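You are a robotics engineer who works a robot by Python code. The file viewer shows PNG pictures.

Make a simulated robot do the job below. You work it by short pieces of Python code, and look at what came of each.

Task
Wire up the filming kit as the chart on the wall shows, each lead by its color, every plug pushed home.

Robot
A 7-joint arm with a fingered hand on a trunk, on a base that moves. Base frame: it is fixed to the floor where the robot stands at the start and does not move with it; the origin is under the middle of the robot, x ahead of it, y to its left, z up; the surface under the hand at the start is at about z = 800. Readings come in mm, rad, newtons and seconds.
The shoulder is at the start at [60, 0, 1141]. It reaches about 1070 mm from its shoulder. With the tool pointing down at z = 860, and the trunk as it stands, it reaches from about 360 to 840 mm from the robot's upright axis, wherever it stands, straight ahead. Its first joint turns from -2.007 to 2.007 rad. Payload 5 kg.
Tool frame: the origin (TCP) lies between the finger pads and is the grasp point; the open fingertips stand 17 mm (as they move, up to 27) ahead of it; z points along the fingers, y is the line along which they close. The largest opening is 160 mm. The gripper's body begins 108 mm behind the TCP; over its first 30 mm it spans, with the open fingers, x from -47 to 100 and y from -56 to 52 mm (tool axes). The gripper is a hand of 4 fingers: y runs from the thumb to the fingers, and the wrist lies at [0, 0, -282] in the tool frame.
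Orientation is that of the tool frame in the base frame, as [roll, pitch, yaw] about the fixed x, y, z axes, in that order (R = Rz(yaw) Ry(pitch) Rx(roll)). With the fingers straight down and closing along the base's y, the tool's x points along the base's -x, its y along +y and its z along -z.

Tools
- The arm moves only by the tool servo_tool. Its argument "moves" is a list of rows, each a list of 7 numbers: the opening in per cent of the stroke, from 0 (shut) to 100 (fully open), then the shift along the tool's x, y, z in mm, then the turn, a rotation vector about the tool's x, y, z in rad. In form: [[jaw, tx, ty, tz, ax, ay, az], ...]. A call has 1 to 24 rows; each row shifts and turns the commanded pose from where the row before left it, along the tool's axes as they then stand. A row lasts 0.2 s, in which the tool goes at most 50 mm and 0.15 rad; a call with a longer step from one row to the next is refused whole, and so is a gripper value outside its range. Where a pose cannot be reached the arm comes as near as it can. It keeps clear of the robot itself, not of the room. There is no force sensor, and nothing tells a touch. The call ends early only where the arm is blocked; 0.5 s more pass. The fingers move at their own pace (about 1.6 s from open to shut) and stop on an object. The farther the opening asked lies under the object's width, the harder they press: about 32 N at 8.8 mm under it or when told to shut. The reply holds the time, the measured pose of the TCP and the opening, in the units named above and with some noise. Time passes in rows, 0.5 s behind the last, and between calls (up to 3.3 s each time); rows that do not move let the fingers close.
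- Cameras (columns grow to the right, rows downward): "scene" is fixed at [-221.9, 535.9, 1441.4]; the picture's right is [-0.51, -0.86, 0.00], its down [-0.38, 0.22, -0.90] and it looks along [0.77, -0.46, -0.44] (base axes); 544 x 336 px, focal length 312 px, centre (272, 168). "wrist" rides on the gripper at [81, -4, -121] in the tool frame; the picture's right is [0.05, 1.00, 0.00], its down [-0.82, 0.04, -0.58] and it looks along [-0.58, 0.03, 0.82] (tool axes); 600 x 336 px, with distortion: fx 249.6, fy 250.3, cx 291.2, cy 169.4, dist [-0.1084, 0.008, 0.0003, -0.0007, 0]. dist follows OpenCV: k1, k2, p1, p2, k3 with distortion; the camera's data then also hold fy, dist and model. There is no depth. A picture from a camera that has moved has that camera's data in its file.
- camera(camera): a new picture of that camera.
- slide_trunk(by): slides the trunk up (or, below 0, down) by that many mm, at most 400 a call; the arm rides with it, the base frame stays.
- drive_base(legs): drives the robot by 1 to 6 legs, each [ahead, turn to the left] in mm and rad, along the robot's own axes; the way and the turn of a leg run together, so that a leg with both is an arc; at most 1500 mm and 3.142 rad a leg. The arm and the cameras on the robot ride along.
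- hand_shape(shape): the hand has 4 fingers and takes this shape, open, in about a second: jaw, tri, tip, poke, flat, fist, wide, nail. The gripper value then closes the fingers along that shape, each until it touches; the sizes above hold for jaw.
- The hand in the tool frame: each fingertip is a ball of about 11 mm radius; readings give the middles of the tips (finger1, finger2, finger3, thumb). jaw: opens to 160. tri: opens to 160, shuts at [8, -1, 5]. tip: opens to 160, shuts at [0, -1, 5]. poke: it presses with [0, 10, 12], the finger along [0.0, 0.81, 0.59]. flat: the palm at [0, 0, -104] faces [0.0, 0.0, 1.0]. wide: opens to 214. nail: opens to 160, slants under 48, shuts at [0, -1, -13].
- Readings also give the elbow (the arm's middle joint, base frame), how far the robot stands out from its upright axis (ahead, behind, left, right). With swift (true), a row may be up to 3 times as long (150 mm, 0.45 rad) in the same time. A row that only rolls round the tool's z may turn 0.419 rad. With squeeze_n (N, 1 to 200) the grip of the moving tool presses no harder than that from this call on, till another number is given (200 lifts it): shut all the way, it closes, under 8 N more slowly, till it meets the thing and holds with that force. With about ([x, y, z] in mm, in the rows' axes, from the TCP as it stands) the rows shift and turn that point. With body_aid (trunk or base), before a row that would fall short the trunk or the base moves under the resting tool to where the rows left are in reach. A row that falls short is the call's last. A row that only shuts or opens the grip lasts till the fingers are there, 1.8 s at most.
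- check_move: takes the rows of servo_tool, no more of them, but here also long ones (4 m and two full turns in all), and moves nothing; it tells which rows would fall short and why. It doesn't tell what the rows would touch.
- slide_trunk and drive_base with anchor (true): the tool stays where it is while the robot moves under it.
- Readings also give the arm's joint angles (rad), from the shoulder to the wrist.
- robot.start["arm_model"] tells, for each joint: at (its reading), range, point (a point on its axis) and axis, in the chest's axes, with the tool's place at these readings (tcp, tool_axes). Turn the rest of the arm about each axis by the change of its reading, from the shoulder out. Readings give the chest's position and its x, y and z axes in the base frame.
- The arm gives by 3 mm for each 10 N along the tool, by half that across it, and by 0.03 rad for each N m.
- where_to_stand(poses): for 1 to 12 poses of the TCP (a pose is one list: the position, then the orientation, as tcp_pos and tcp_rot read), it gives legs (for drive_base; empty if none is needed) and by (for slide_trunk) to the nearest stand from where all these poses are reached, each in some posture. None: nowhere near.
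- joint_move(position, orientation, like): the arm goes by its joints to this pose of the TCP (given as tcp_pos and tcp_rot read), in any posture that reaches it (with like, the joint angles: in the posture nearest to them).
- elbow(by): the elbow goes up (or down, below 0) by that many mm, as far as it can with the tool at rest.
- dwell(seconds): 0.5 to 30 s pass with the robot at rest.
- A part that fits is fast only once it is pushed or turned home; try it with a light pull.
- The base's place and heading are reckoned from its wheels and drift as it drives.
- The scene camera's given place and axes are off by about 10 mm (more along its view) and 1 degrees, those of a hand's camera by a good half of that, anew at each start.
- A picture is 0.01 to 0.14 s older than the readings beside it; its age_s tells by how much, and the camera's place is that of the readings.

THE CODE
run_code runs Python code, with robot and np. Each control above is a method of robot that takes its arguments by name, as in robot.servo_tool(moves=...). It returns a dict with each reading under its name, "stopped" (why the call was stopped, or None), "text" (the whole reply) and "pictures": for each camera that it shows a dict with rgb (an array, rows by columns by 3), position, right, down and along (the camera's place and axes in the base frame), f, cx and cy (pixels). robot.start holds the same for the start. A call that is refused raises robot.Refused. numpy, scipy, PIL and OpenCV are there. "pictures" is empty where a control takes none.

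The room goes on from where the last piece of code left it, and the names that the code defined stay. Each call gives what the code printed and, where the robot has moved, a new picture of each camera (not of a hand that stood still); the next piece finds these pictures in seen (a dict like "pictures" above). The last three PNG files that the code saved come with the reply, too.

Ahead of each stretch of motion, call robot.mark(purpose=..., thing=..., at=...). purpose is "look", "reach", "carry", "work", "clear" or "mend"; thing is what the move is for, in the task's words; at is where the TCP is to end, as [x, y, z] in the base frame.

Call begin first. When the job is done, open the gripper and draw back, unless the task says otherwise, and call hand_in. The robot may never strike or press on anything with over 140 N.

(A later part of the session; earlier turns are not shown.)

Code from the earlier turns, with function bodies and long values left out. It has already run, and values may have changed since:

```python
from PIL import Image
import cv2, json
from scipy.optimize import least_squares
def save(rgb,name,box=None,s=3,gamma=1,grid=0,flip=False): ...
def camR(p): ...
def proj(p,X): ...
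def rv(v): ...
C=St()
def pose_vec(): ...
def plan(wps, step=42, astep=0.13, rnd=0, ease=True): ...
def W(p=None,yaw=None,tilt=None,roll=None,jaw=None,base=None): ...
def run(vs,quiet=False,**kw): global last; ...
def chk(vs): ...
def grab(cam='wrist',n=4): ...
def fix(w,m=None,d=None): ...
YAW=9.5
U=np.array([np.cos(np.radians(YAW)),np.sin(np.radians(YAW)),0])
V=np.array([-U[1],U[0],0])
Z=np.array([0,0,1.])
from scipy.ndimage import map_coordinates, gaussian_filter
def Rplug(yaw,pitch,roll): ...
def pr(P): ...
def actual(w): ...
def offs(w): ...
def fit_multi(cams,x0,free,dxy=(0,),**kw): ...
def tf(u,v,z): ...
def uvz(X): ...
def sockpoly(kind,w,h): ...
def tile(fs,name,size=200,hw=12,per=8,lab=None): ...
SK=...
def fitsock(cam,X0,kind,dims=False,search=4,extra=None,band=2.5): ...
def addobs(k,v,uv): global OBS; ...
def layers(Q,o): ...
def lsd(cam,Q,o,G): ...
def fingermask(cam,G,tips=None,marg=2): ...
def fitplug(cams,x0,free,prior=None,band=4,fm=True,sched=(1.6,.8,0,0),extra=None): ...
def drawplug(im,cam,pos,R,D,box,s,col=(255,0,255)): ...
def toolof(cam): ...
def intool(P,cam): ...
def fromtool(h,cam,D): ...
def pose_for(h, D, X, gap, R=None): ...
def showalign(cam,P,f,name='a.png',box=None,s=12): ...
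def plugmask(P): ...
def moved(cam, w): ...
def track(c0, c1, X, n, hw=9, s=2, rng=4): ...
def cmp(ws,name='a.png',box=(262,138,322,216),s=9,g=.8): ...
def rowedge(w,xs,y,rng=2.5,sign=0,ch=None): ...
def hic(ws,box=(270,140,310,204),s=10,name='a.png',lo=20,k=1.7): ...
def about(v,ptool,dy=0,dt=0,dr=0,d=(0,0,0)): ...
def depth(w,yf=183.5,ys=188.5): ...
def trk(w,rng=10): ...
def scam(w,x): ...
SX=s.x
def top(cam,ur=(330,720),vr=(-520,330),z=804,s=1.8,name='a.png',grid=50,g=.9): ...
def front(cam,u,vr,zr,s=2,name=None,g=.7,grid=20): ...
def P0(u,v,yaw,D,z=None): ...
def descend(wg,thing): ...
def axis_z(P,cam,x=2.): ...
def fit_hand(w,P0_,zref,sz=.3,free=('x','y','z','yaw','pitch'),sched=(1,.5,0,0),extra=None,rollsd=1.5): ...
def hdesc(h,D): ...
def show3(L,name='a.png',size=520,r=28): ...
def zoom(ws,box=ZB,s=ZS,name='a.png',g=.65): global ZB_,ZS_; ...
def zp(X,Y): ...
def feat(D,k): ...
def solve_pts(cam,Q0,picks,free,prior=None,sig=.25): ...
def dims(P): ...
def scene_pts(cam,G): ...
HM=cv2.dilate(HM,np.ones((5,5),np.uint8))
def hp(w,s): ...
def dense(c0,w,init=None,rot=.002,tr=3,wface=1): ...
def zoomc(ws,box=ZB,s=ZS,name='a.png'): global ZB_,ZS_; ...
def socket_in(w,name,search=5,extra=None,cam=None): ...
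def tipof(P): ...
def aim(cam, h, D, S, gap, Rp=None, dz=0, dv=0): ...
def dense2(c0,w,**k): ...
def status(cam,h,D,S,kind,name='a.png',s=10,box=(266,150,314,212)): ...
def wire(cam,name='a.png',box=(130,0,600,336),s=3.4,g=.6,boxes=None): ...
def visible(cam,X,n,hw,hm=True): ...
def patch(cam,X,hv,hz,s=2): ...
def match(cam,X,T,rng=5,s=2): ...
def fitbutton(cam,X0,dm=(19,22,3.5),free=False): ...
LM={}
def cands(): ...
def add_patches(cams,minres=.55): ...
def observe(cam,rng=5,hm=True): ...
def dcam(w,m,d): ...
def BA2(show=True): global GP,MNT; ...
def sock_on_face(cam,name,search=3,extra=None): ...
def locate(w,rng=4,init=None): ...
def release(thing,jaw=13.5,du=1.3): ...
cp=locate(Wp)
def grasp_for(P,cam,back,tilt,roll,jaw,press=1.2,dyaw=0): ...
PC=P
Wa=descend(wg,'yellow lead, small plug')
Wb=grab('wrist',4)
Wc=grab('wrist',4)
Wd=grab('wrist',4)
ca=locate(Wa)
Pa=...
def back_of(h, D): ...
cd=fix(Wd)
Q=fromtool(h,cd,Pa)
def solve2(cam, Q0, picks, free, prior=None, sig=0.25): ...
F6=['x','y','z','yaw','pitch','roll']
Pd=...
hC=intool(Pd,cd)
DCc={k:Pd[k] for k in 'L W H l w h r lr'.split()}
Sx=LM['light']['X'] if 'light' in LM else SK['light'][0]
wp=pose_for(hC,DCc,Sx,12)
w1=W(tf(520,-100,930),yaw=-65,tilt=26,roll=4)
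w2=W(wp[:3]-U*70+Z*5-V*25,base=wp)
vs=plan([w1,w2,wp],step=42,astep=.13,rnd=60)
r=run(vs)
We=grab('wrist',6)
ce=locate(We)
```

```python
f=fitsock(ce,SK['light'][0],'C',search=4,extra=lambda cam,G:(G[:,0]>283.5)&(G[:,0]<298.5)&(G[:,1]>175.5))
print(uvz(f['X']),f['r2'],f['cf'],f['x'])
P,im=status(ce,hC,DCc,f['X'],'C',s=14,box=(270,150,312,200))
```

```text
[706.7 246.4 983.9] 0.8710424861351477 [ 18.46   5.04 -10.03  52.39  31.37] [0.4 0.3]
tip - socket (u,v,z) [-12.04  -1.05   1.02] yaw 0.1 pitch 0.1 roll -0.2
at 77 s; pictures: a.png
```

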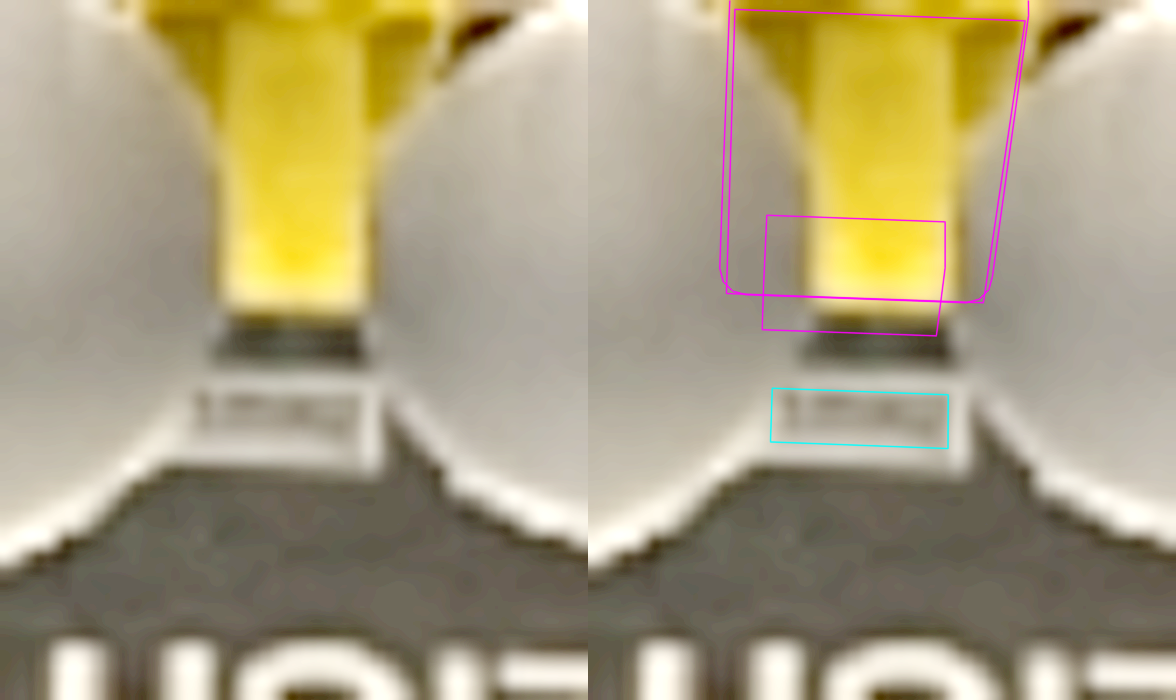

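```python
print({k:round(float(PC[k]),2) for k in 'L W H l w h yaw rms'.split()})
o=PC['R'].T@(cp['position']-PC['pos']);print(o)
c=proj(cp,PC['pos']-8*PC['R'][:,0]);box=(int(c[0])-20,int(c[1])-22,int(c[0])+20,int(c[1])+22)
im=save(cp['rgb'],None,box,16,1);im2=im.copy();drawplug(im2,cp,PC['pos'],PC['R'],PC,box,16)
Image.fromarray(np.hstack([im,im2])).save('a.png')
for w in(Wa,Wb,Wc,Wd,We):
    print(np.round(w['rgb'][168:180,288:293].mean(1)@[.3,.59,.11]).astype(int))
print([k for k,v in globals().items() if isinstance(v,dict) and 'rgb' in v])
```

```text
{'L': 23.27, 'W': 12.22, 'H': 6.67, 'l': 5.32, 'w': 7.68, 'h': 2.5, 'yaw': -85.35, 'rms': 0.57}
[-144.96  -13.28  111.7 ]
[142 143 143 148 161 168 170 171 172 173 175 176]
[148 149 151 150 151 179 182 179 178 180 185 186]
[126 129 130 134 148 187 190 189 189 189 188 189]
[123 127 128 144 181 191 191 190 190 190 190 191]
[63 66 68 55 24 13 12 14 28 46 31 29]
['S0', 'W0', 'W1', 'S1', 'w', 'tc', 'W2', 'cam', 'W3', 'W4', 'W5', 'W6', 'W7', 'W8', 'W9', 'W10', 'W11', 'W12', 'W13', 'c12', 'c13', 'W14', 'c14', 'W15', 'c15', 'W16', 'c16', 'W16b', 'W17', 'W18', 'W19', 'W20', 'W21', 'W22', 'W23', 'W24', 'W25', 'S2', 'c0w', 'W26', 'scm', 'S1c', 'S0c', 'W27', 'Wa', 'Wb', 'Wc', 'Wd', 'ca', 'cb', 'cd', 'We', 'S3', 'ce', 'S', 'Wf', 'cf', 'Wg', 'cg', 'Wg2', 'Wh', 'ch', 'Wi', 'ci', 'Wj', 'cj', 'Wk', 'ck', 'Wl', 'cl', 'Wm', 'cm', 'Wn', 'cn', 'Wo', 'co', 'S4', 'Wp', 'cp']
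at 77 s; pictures: a.png
```

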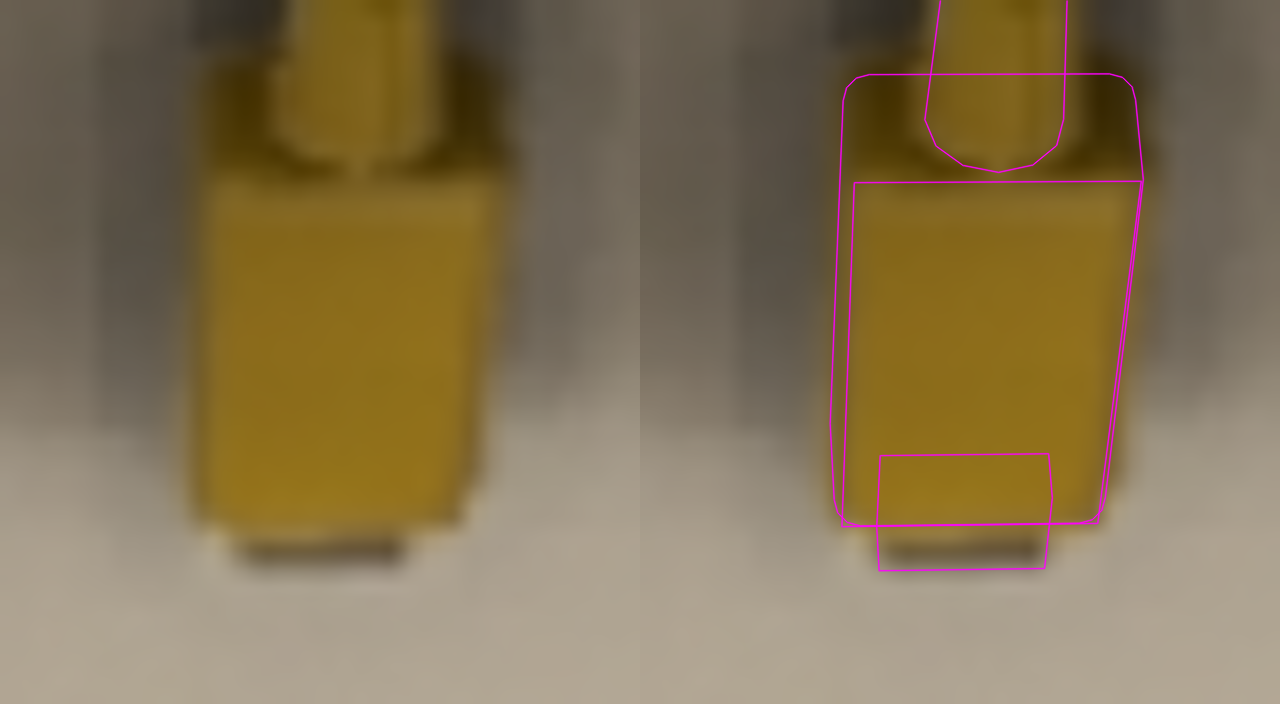

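```python
def views_of(X,n=6,names=None,r=26,size=300,name='a.png',g=.8):
    L=[]
    for k,v in list(globals().items()):
        if isinstance(v,dict) and 'rgb' in v and 'dist' in v and k[0]=='W' and 'cmd' in v and (names is None or k in names):
            c=fix(v);d=X-c['position'];cc=d@camR(c)
            if cc[2]<20 or np.hypot(*cc[:2])>1.4*cc[2]: continue
            uv=proj(c,X)
            if 20<uv[0]<580 and 12<uv[1]<324 and not HM[int(uv[1]),int(uv[0])]: L.append((np.linalg.norm(d),k,c,uv))
    L.sort(key=lambda t:t[0]);ims=[];sel=[]
    for d,k,c,uv in L:
        if any(np.linalg.norm(c['position']-p)<25 for p in sel): continue
        sel.append(c['position']);hw=int(r*250/d);box=(int(uv[0])-hw,int(uv[1])-hw,int(uv[0])+hw,int(uv[1])+hw)
        im=cv2.resize(save(np.pad(c['rgb'],((60,60),(60,60),(0,0))),None,tuple(b+60 for b in box),size/2/hw,g),(size,size));cv2.putText(im,'%s %d'%(k,d),(3,14),0,.5,(0,255,0),1);ims.append(im)
        if len(ims)==n: break
    while len(ims)<n: ims.append(np.zeros((size,size,3),np.uint8))
    return np.hstack(ims)
Image.fromarray(np.vstack([views_of(tf(*p,804),5) for p in((555,-58),(543,240),(634,-460),(502,-180))])).save('a.png')
```

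```text
at 77 s; pictures: a.png
```

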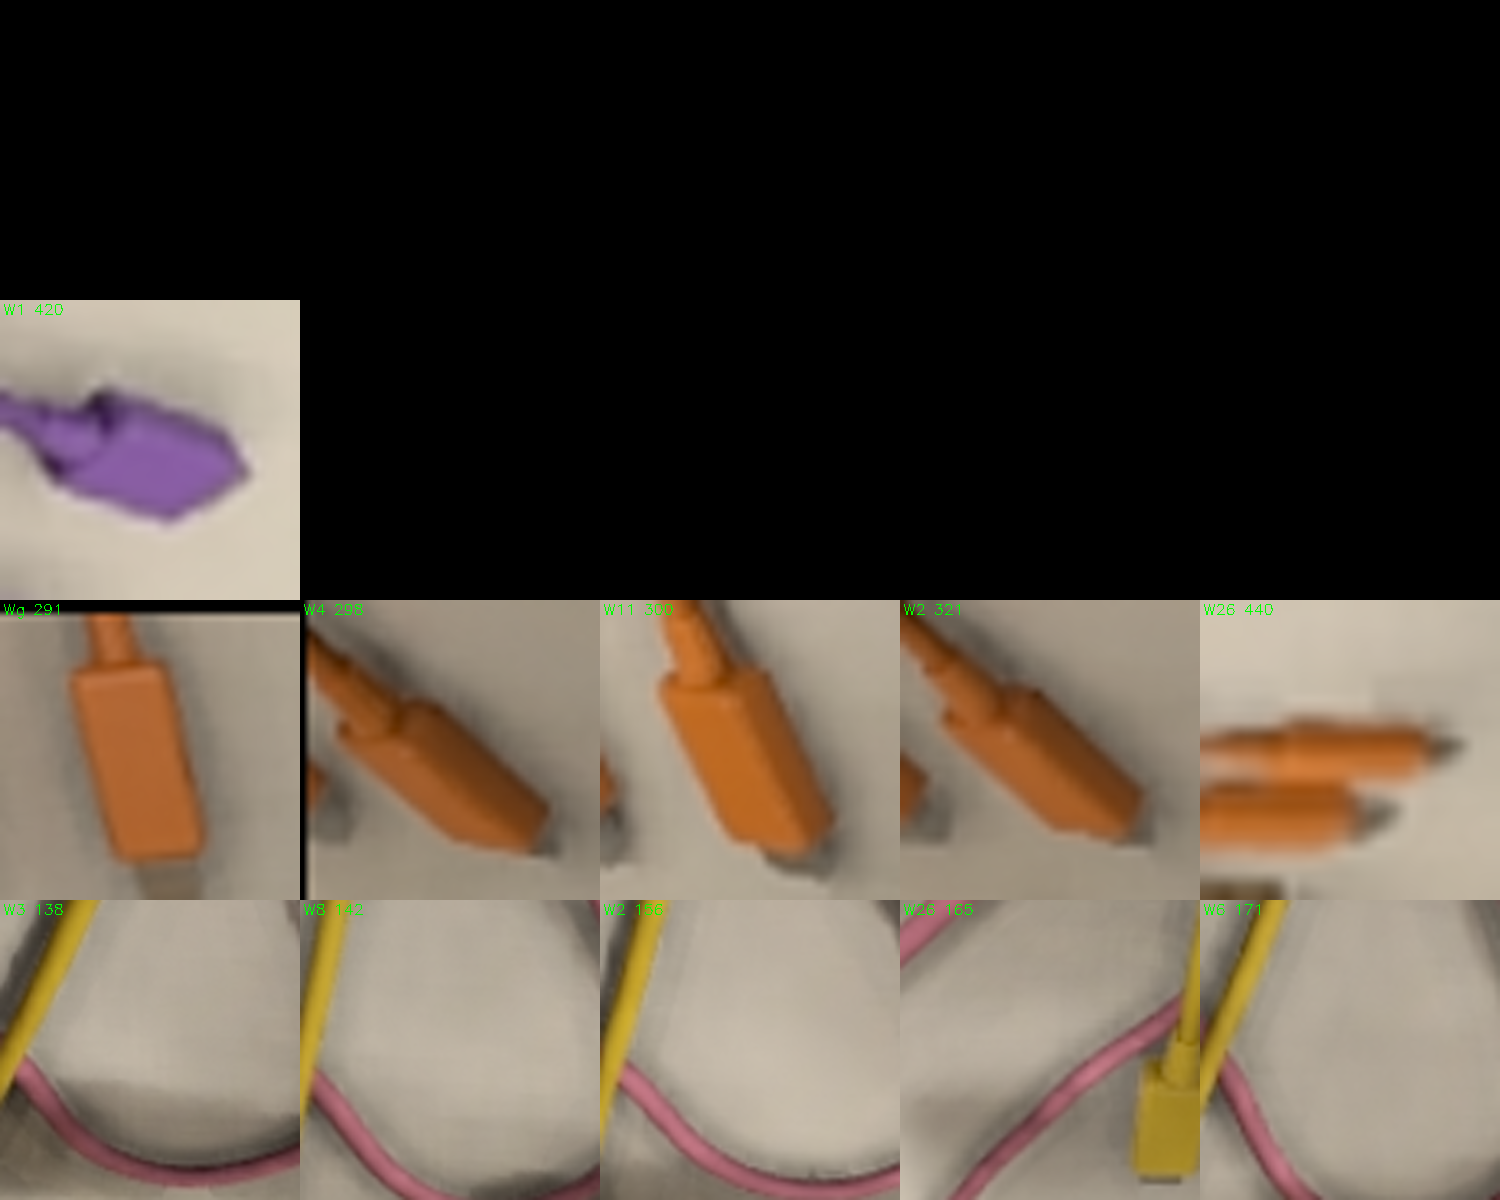

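```python
def edge(w,uv,n,half=2,rng=2.0,ch=None):
    # sub-pixel place of the strongest step along direction n near uv; averaged +-half px along the edge
    n=np.array(n,float);n/=np.linalg.norm(n);t=np.array([-n[1],n[0]]);img=w['rgb']@([.3,.59,.11] if ch is None else ch)
    s=np.arange(-rng-1,rng+1.01,.05);pts=np.array(uv)+s[:,None,None]*n+np.linspace(-half,half,9)[None,:,None]*t
    p=map_coordinates(img,[pts[...,1],pts[...,0]],order=3).mean(1);g=np.abs(p[20:]-p[:-20]);i=g.argmax();return np.array(uv)+s[10+i]*n
for nm,w in(('a',Wa),('d',Wd),('e',We)):
    y0={'a':154.5,'d':150.8,'e':150.8}[nm]
    print(nm,'front',edge(w,(290.3,171.3),(0,1))[1],'rear top',edge(w,(283,y0),(0,1),1,1.5)[1],edge(w,(298.5,y0),(0,1),1,1.5)[1],'sides',edge(w,(279.5,y0-4),(1,0),1.5)[0],edge(w,(301.3,y0-4),(1,0),1.5)[0],
      'bottom',edge(w,(282.5,y0-10.3),(0,1),1)[1],edge(w,(299,y0-10),(0,1),1)[1])
zoom([Wa,Wd,We],(274,132,306,178),15,'a.png',.8)
```

```text
a front 171.55 rear top 154.54999999999998 154.29999999999998 sides 279.59999999999997 301.6 bottom 144.45 142.85
d front 171.45 rear top 150.8 151.95 sides 279.5 301.5 bottom 140.0 141.3
e front 171.5 rear top 148.8 150.45000000000002 sides 278.34999999999997 301.75 bottom 140.64999999999998 140.4
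at 77 s; pictures: a.png
```

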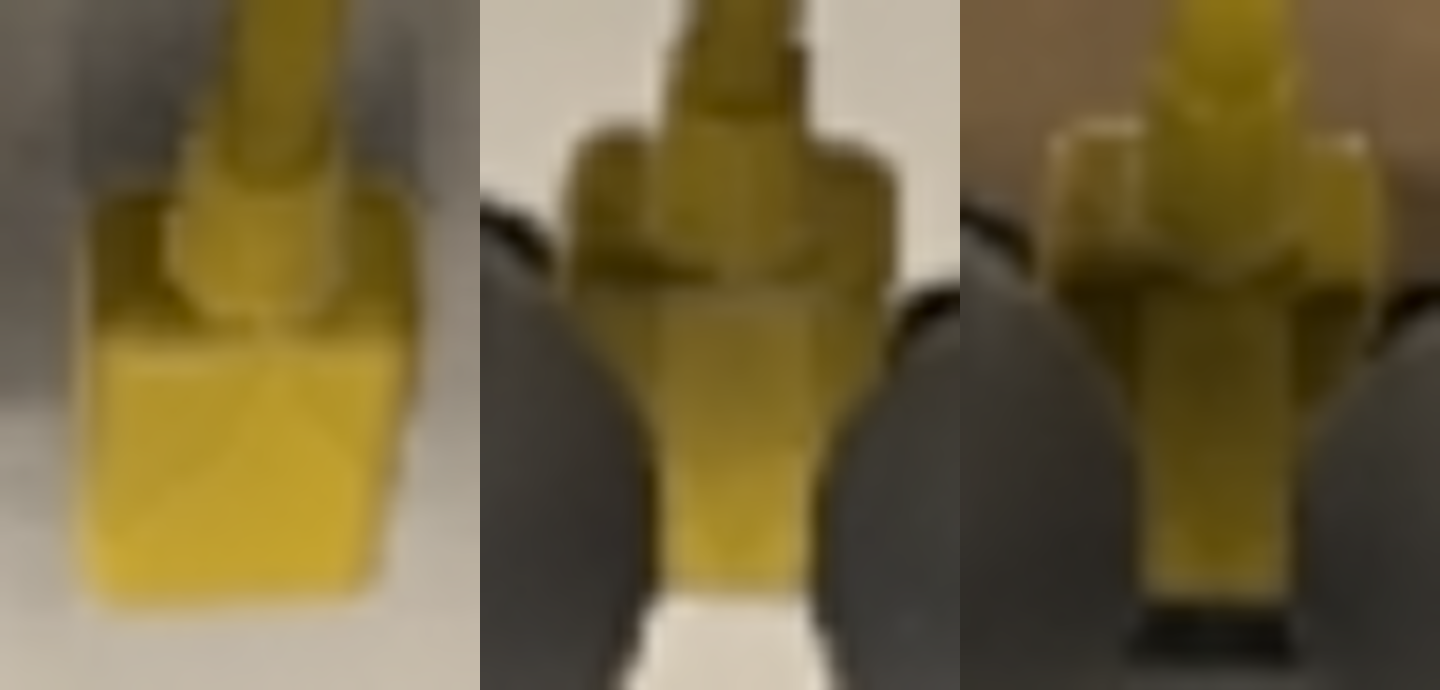

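```python
def A(*a): return np.array(a,float)
def pk(front,reR,reL,rbR,rbL,rel=None):
    p=[('front',A(290.3,front),(0,1)),('reR',A(*reR),(1,1)),('reL',A(*reL),(1,1)),('rbR',A(*rbR),(.3,1)),('rbL',A(*rbL),(.3,1))]
    return p+([('rel',A(*rel),(1,.2))] if rel else [])
Pa2=solve2(ca,dict(Pa),pk(171.55,(279.8,154.9),(300.8,153.9),(280.2,144.6),(301.2,142.9))+[('frR',A(279.5,172),(1,0)),('frL',A(298.6,171),(1,0))],['x','y','yaw','L','W','H'])
print({k:round(Pa2[k],2) for k in 'L W H yaw rms'.split()},back_of(intool(Pa2,ca),Pa2))
Q=fromtool(hC,cd,Pa2)
Pd=solve2(cd,Q,pk(171.45,(279.9,150.7),(300.9,151.9),(280.3,140.1),(301.1,141.3),(291.5,139.5)),F6,lambda Q:[(axis_z(Q,cd)-2)/.1,(np.degrees(np.arctan2(*intool(Q,cd)[1][[1,0],0]*[1,-1])))/1.5])
Pd['l']=6.3;hC=intool(Pd,cd);hdesc(hC,Pd);print(Pd['rms'],back_of(hC,Pd));DCc={k:Pd[k] for k in 'L W H l w h r lr'.split()}
def sight(cam,h,D,Rp=None):
    # unit vector from the camera to the plug tip when the plug is square to the socket
    pt,Rt=toolof(cam);d=h[0]+h[1][:,0]*D['l']-Rt.T@(cam['position']-pt);Rp=Rplug(YAW,0,0) if Rp is None else Rp;d=Rp@h[1].T@d;return d/np.linalg.norm(d)
Sx=f['X'];d=sight(ce,hC,DCc);print(uvz(d))
w1=aim(ce,hC,DCc,Sx-4*d,0);print(w1,uvz(w1[:3]-C.p))
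robot.mark(purpose='carry',thing='yellow lead, USB-C plug to LIGHT power',at=list(w1[:3].round()))
r=run(plan([w1],step=4,astep=.03,ease=False))
Wf=grab('wrist',6);cf=dense2(ce,Wf);print(cf['dev'],cf['drot'],cf['q'])
P,im=status(cf,hC,DCc,Sx,'C',s=14,box=(270,150,312,200))
```

```text
{'L': np.float64(22.28), 'W': np.float64(12.61), 'H': np.float64(7.68), 'yaw': np.float64(-84.38), 'rms': np.float64(0.25)} (np.float64(2.2322204749358505), np.float64(11.588932197952406))
front [-12.21  -1.92   8.01] tip [-18.01  -1.91  10.48] rel yaw 0.1 pitch -23.0 roll -0.6
0.25074791290490483 (np.float64(3.214661577889782), np.float64(13.644518075554545))
[ 0.85  0.02 -0.52]
[632.22 358.14 987.31   9.37  22.94   0.75   0.  ] [8.29 0.96 1.04]
t 77.8 tcp [633.6, 357.9, 987.9] err [ 1.38 -0.24  0.59] roterr(mrad) [1. 0. 4.] w 1.1 stop None
[-0.9  -0.72 -0.61] [ 3.34 -0.75  0.92] 0.32071125507354736
tip - socket (u,v,z) [-4.31 -0.76  1.49] yaw 0.1 pitch 0.0 roll 0.2
at 78 s; pictures: scene, wrist, a.png
```

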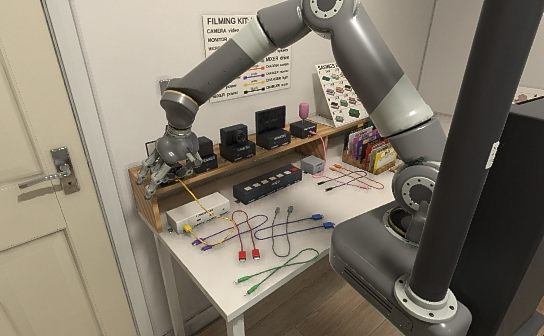

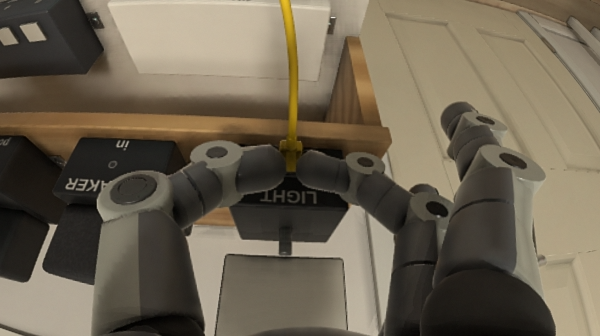

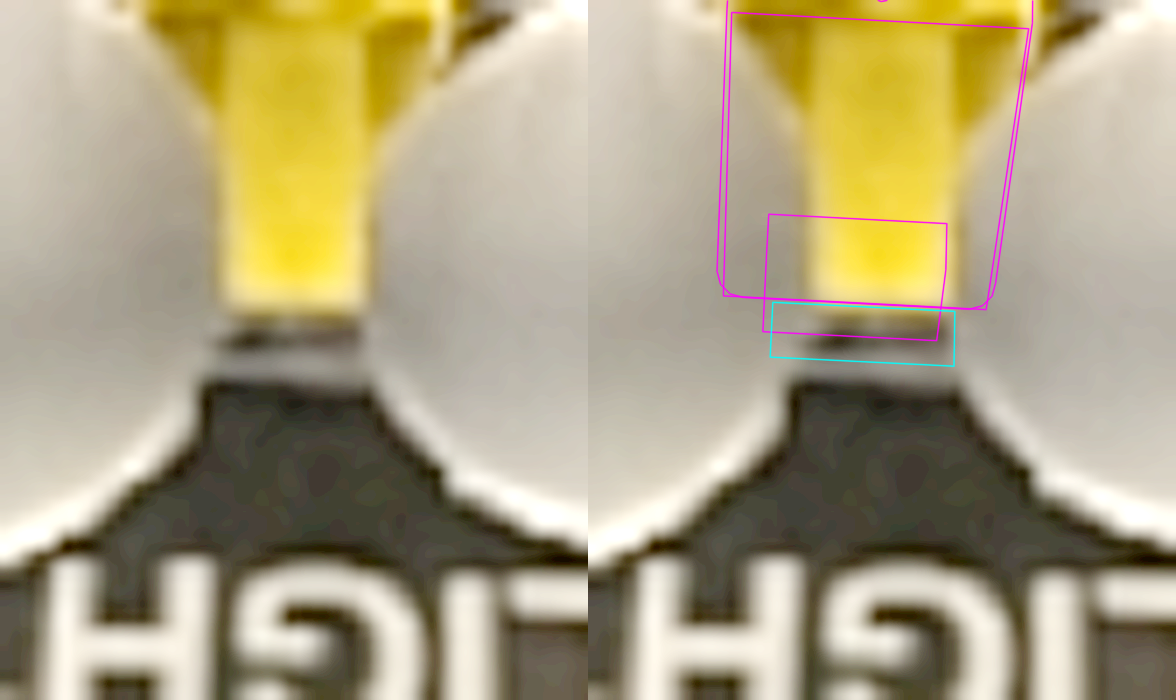

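```python
w1=aim(cf,hC,DCc,Sx-2*d,0);w1[3:6]=pose_vec()[3:6];w1[:3]=C.p+(Sx-2*d-tipof(P));print(uvz(w1[:3]-C.p))
r=run([w1])
Wg=grab('wrist',6);cg=dense2(cf,Wg);print(cg['dev'],cg['drot'],cg['q']);cg_=dense2(ce,Wg);print(uvz(cg_['position']-cg['position']))
P,im=status(cg,hC,DCc,Sx,'C',s=14,box=(270,150,312,200))
```

```text
[ 2.6   0.72 -0.45]
t 78.3 tcp [634.7, 359.2, 988.4] err [ 0.03 -0.07  1.53] roterr(mrad) [ 1. -2.  5.] w 1.1 stop None
[-0.78  0.6   0.5 ] [-0.31 -1.49  0.61] 0.3623011112213135
[0.13 0.01 0.08]
tip - socket (u,v,z) [-2.48  0.56  1.57] yaw 0.1 pitch 0.1 roll 0.2
at 78 s; pictures: scene, wrist, a.png
```

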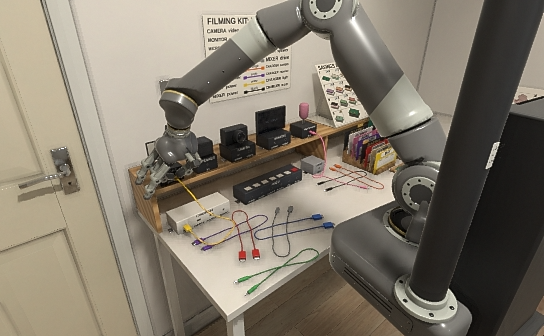

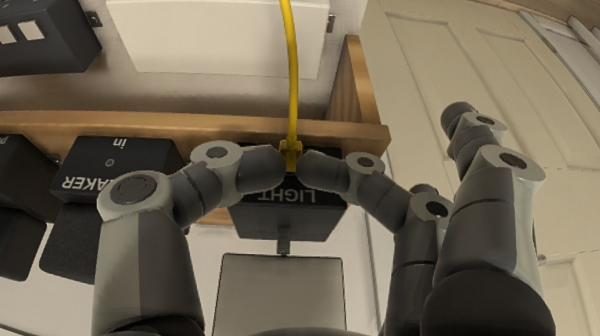

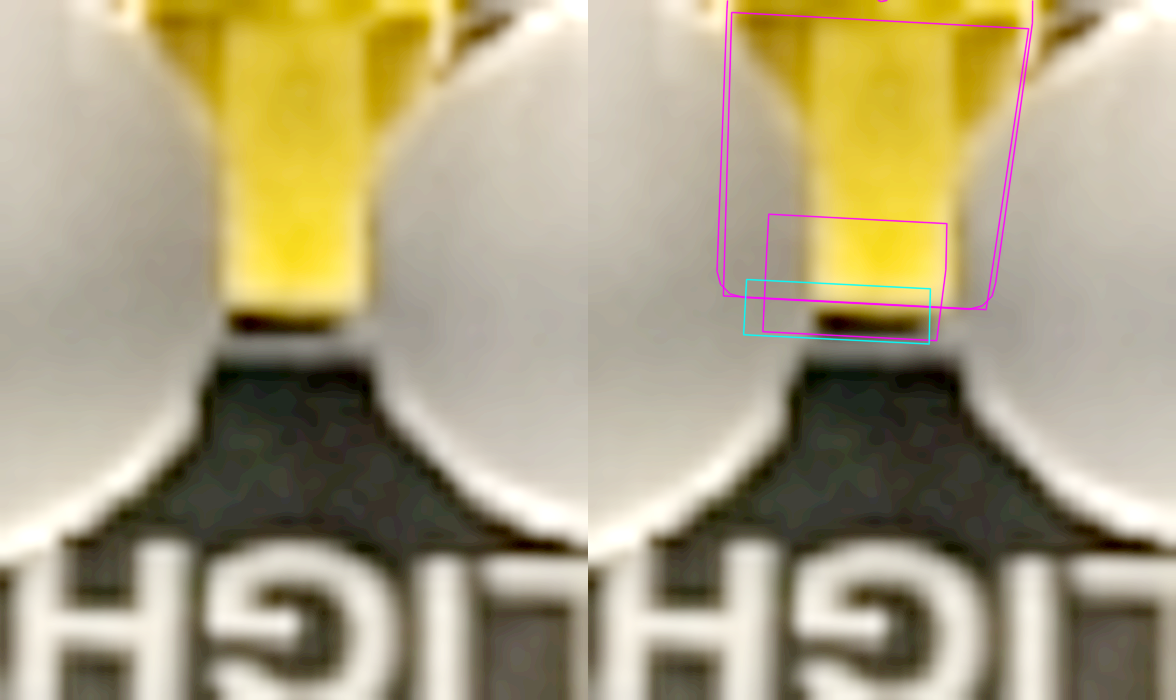

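```python
robot.mark(purpose='work',thing='yellow lead, USB-C plug into LIGHT power',at=list((C.p+U*9).round()))
p0=C.p.copy();T=tipof(P)
r=run([W(p0+(Sx-1*d-T)),W(p0+(Sx+1.3*d-T))]);print(uvz(C.p-p0),r['fingertips'])
Wh=grab('wrist',6);ch=dense2(cg,Wh);print(ch['dev'],ch['drot'],ch['q'])
P,im=status(ch,hC,DCc,Sx,'C',s=14,box=(270,135,312,190))
print('front',edge(Wh,(290.3,171.3),(0,1))[1])
```

```text
t 79.0 tcp [635.1, 360.2, 985.6] err [-3.2   0.86  0.98] roterr(mrad) [ 1. -4.  6.] w 1.1 stop None
[ 3.59 -0.53 -2.25] [[29.5, 95.4, 4.1], [0.2, 12.3, -11.5], [-30.6, 94.1, 4.7], [0.4, -16.8, -13.1]]
[-1.88 -0.07  0.38] [ 0.64 -1.85  1.15] 0.2775082588195801
tip - socket (u,v,z) [-0.77 -0.02 -0.26] yaw 0.2 pitch 0.2 roll 0.2
front 172.79999999999998
at 79 s; pictures: scene, wrist, a.png
```

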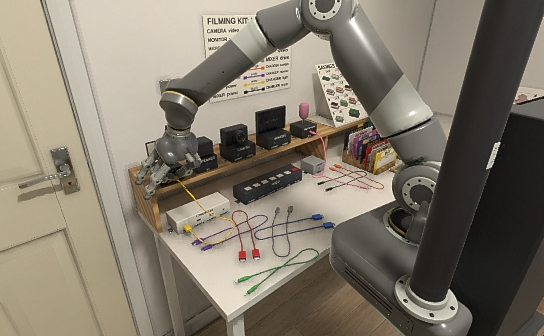

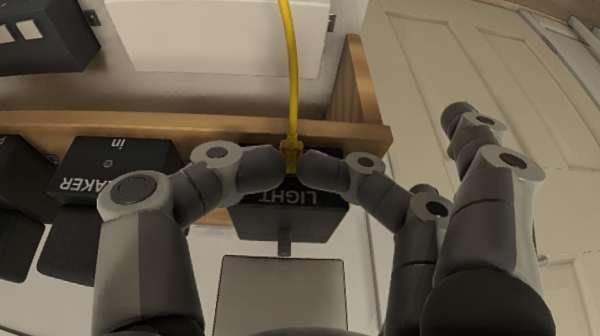

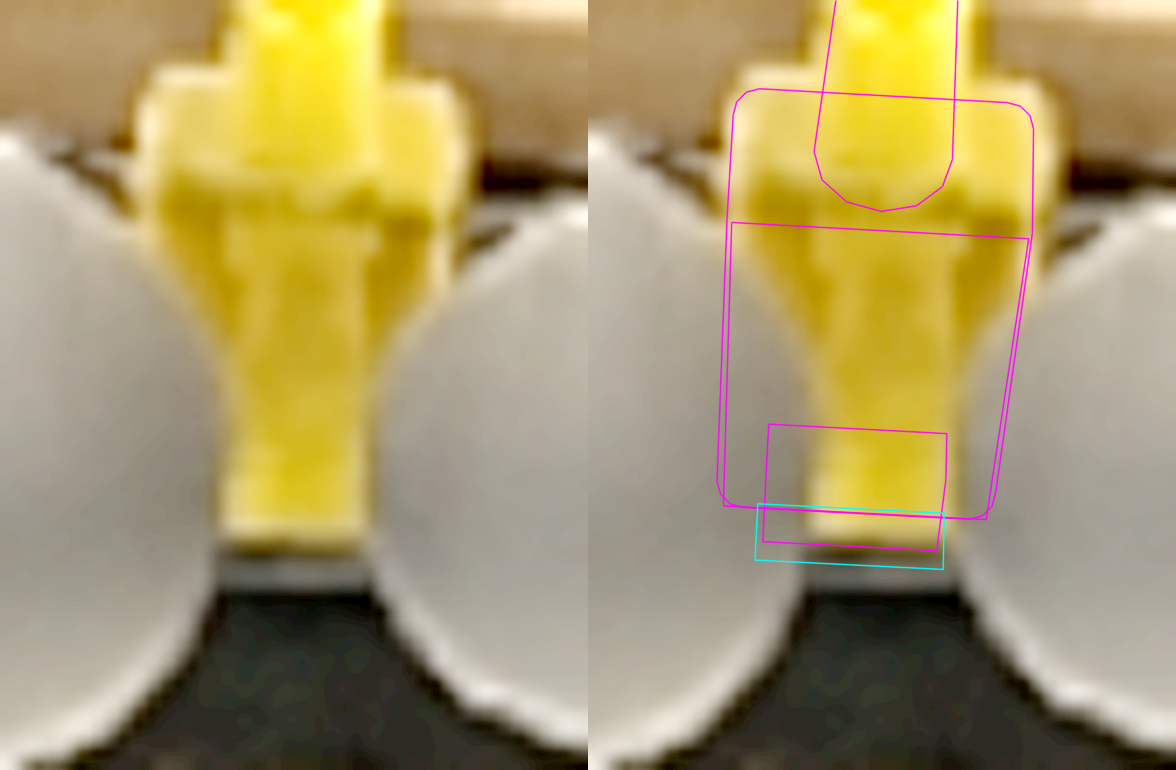

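```python
def shift(w0,w1,box,rng=4):
    # sub-pixel shift of a box of picture w0 in picture w1
    x0,y0,x1,y1=box;g=np.stack(np.meshgrid(np.arange(x0,x1+.1,.5),np.arange(y0,y1+.1,.5)),-1).reshape(-1,2)
    def smp(w,d): 
        a=np.concatenate([map_coordinates(w['rgb'][...,c],[g[:,1]+d[1],g[:,0]+d[0]],order=1) for c in range(3)]);return (a-a.mean())/a.std()
    a=smp(w0,(0,0));best=min(((np.mean((smp(w1,(dx,dy))-a)**2),dx,dy) for dx in np.arange(-2,2.1,.5) for dy in np.arange(-rng,rng+.1,.5)))
    s=least_squares(lambda d:smp(w1,d-10)-a,np.array(best[1:])+10,diff_step=.01);return np.round(s.x-10,2),round(1-np.mean(s.fun**2)/2,3)
print(shift(Wg,Wh,(281,143,300,153)),shift(Wg,Wh,(283,128,298,140)),shift(We,Wg,(281,143,300,153)))
zoom([We,Wg,Wh],(274,122,306,182),14,'a.png',.6)
```

```text
(array([ 0.29, -1.08]), np.float32(0.977)) (array([0.56, 0.03]), np.float32(0.982)) (array([0.01, 0.01]), np.float32(0.996))
at 79 s; pictures: a.png
```

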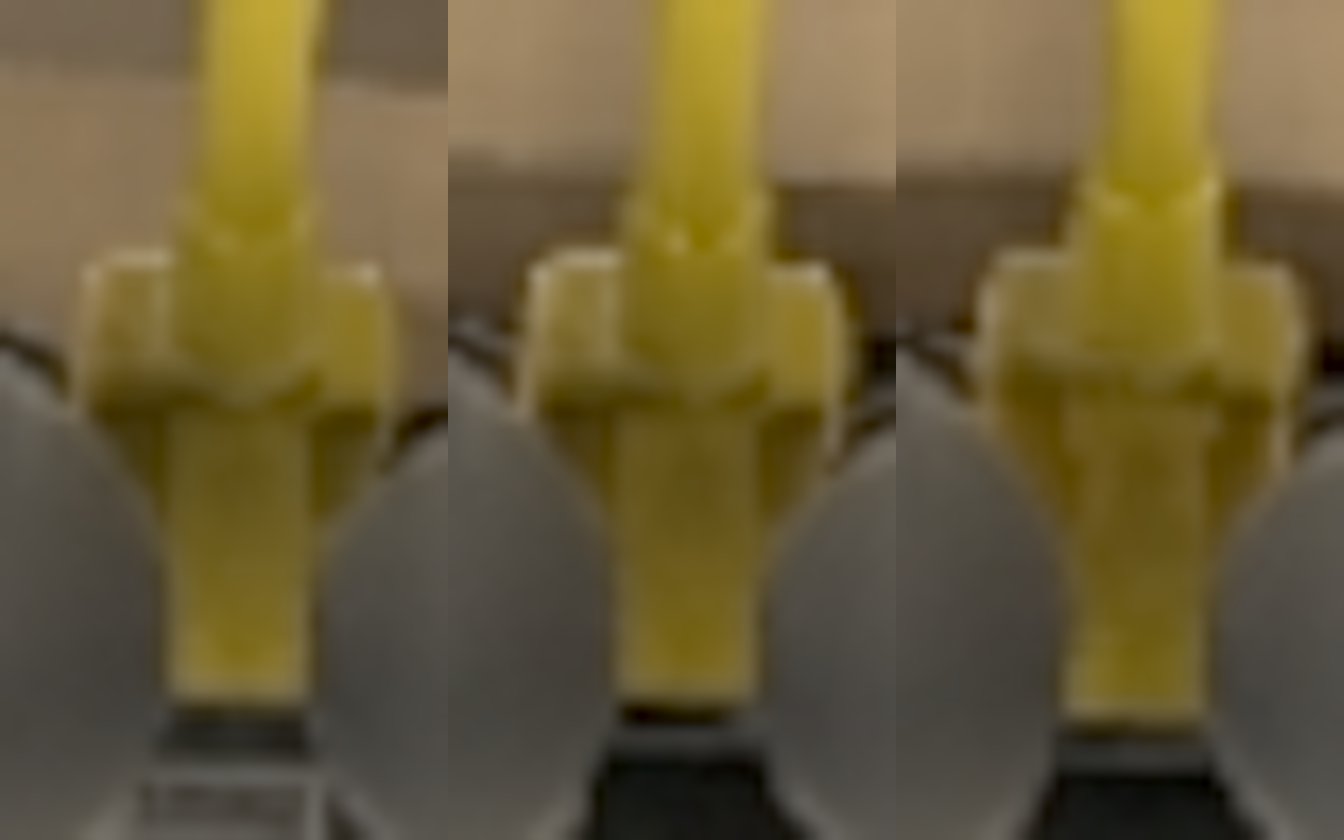

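```python
p0=C.p.copy()
r=run([W(p0+Z*1.2+U*.3),W(p0+Z*1.3+U*2),W(p0+Z*1.1+U*4)]);print(r['fingertips'])
Wi=grab('wrist',6);ci=dense2(ch,Wi);print(ci['dev'],ci['drot'],ci['q'])
P,im=status(ci,hC,DCc,Sx,'C',s=14,box=(270,135,312,190),name=None)
print('front',edge(Wi,(290.3,172),(0,1))[1],shift(Wg,Wi,(281,143,300,153)))
zoom([Wg,Wh,Wi],(274,122,306,186),13,'a.png',.6)
```

```text
t 80.1 tcp [637.7, 359.5, 986.9] err [-4.54 -0.5   1.18] roterr(mrad) [-0.  2.  7.] w 1.1 stop None
[[29.5, 95.4, 4.1], [0.2, 12.3, -11.5], [-30.6, 94.1, 4.7], [0.4, -16.8, -13.1]]
[-2.36  0.14 -0.81] [-1.01  3.26 -1.04] 0.32909512519836426
tip - socket (u,v,z) [ 0.86  0.1  -0.04] yaw 0.1 pitch 0.0 roll 0.2
front 172.54999999999998 (array([ 0.26, -0.85]), np.float32(0.975))
at 80 s; pictures: scene, wrist, a.png
```

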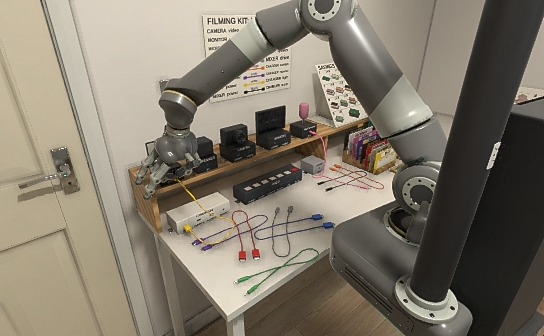

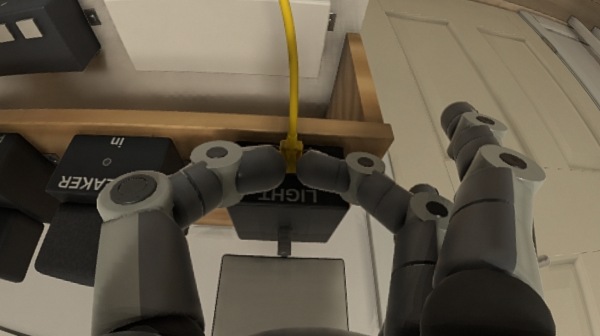

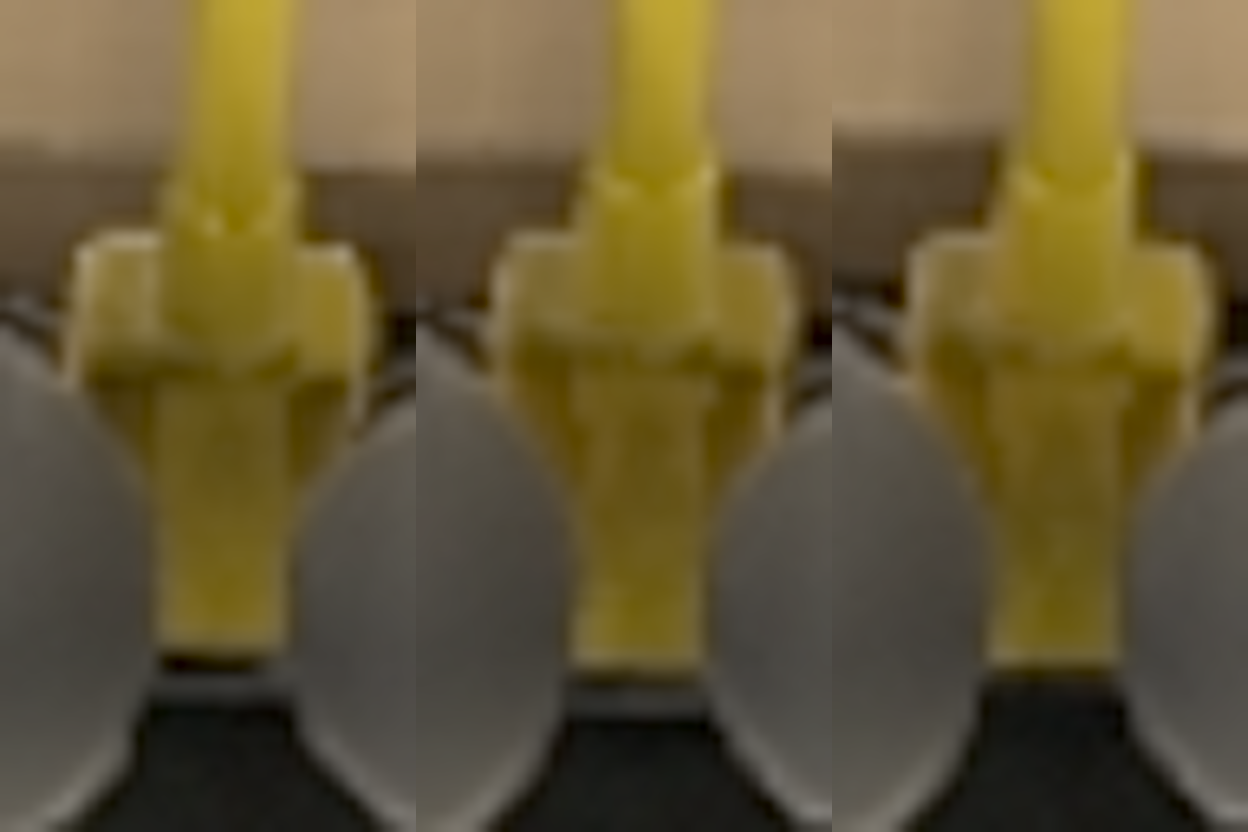

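```python
def step(du,dz=0,dv=0,cam=None,n=2,**kw):
    p0=C.p.copy();r=run([W(p0+U*du*(i+1)/n+Z*dz*min(1,2*(i+1)/n)+V*dv*min(1,2*(i+1)/n)) for i in range(n)],quiet=True,**kw)
    w=grab('wrist',5);c=dense2(cam,w);mv=uvz(toolof(c)[0]-toolof(cam)[0]);print('moved',mv,'dev',c['dev'],'drot',c['drot'],'q %.2f'%c['q'],'w',r['gripper_width'],r['fingertips']);return w,c
Wj,cj=step(4.5,.9,0,ci,3)
P,im=status(cj,hC,DCc,Sx,'C',s=14,box=(270,135,312,190),name=None)
print('front',edge(Wj,(290.3,172),(0,1))[1],shift(Wg,Wj,(281,143,300,153)))
zoom([Wh,Wi,Wj],(274,122,306,186),13,'a.png',.5)
```

```text
moved [3.6  0.07 0.05] dev [-0.9   0.07 -0.85] drot [-0.17  0.96  0.63] q 0.34 w 1.0 [[29.5, 95.4, 4.1], [0.2, 12.3, -11.5], [-30.6, 94.1, 4.7], [0.4, -16.8, -13.1]]
tip - socket (u,v,z) [ 4.46  0.17 -0.  ] yaw 0.1 pitch -0.0 roll 0.1
front 172.5 (array([ 0.39, -0.37]), np.float32(0.986))
at 81 s; pictures: scene, wrist, a.png
```

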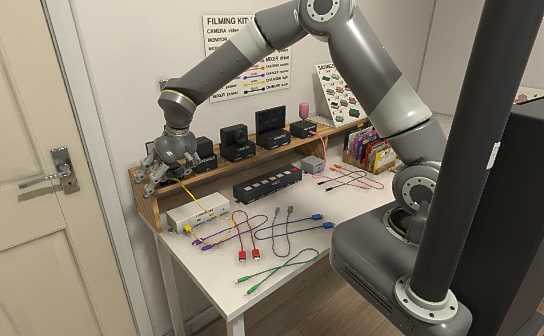

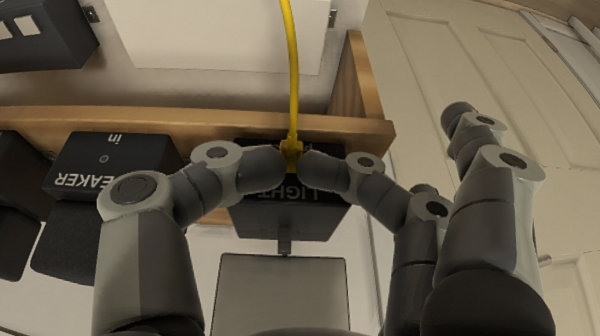

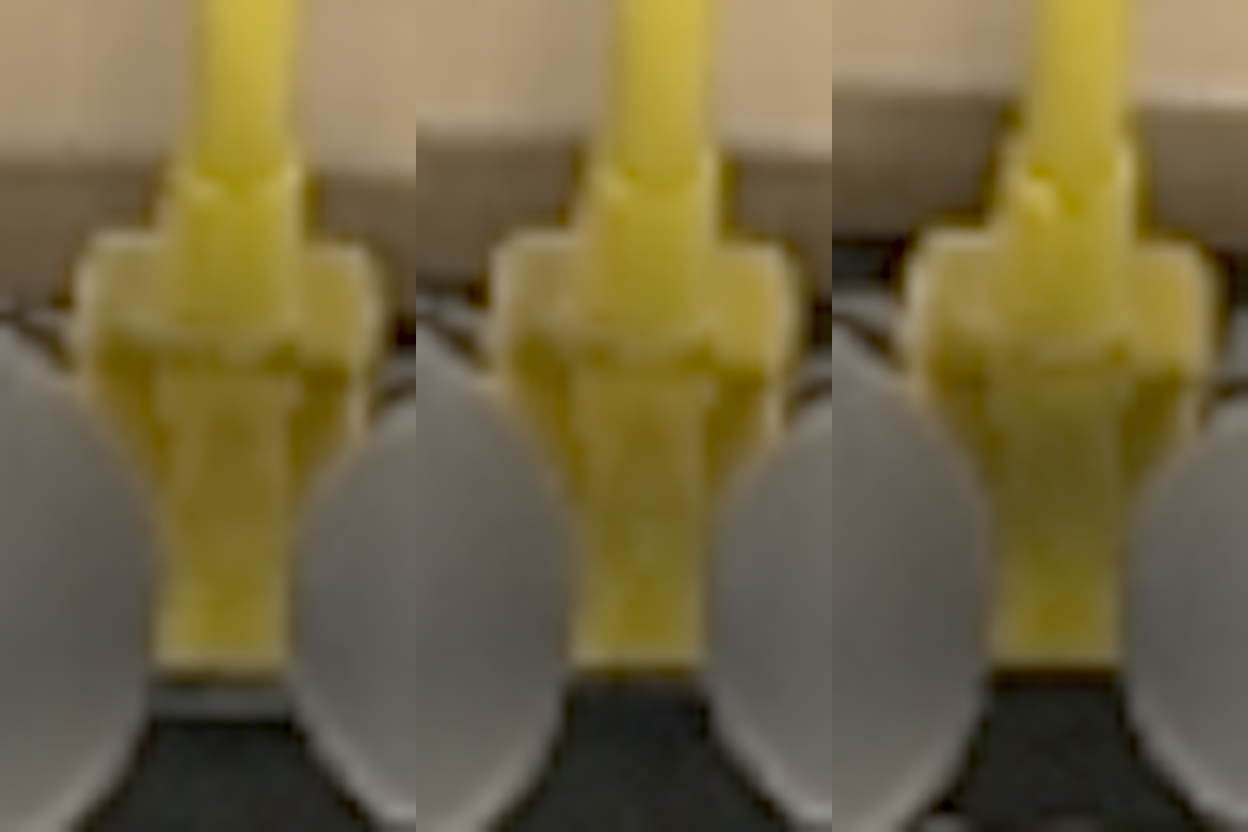

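```python
Wk,ck=step(2.5,0,0,cj,2)
P,im=status(ck,hC,DCc,Sx,'C',s=14,box=(270,135,312,190),name=None)
print('front',edge(Wk,(290.3,172),(0,1))[1],shift(Wj,Wk,(281,143,300,153)))
zoom([Wi,Wj,Wk],(274,122,306,186),13,'a.png',.5)
```

```text
moved [ 0.18 -0.   -0.14] dev [-2.32 -0.   -0.14] drot [ 0.39  0.64 -0.41] q 0.15 w 1.0 [[29.5, 95.4, 4.1], [0.2, 12.3, -11.5], [-30.6, 94.1, 4.7], [0.4, -16.8, -13.1]]
tip - socket (u,v,z) [ 4.63  0.16 -0.16] yaw 0.1 pitch -0.0 roll 0.2
front 172.5 (array([-0.04, -0.04]), np.float32(0.998))
at 81 s; pictures: scene, wrist, a.png
```

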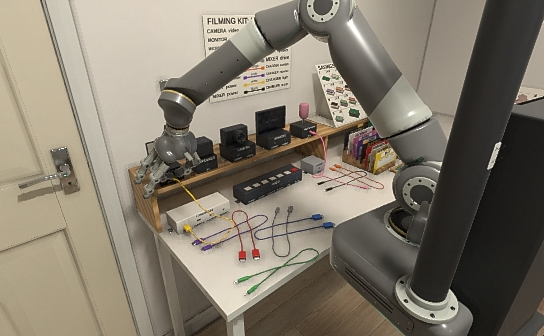

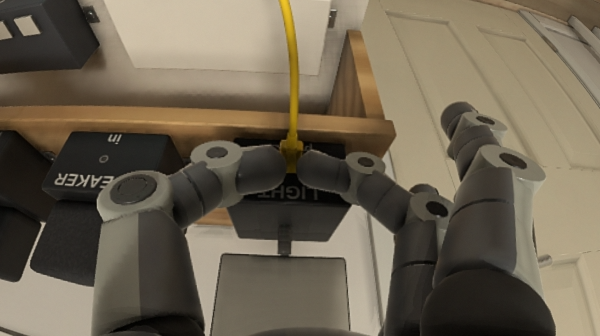

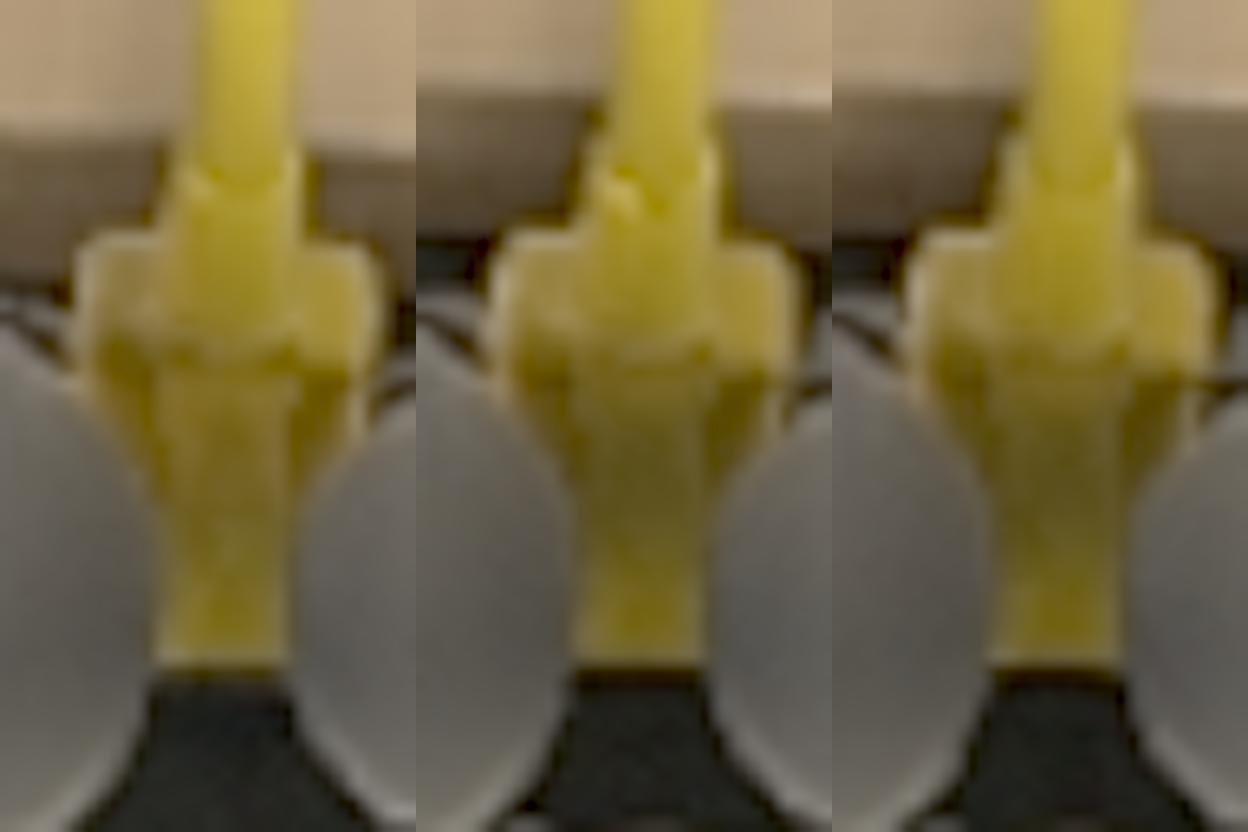

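```python
Wl,cl=step(-9.2,-1.2,0,ck,3)
print('front',edge(Wl,(290.3,172),(0,1))[1],shift(Wk,Wl,(281,143,300,153)))
zoom([Wk,Wl],(264,122,316,196),11,'a.png',.5)
S5=grab('scene',6);top(scam(S5,SX),name='t.png')
```

```text
moved [-0.08 -0.08 -0.07] dev [ 9.12 -0.08  1.13] drot [ 0.59 -5.91  0.83] q 0.22 w 0.9 [[29.5, 95.4, 4.1], [0.2, 12.3, -11.5], [-30.6, 94.1, 4.7], [0.4, -16.8, -13.1]]
front 172.54999999999998 (array([ 0.1 , -0.27]), np.float32(0.998))
at 82 s; pictures: scene, wrist, a.png, t.png
```

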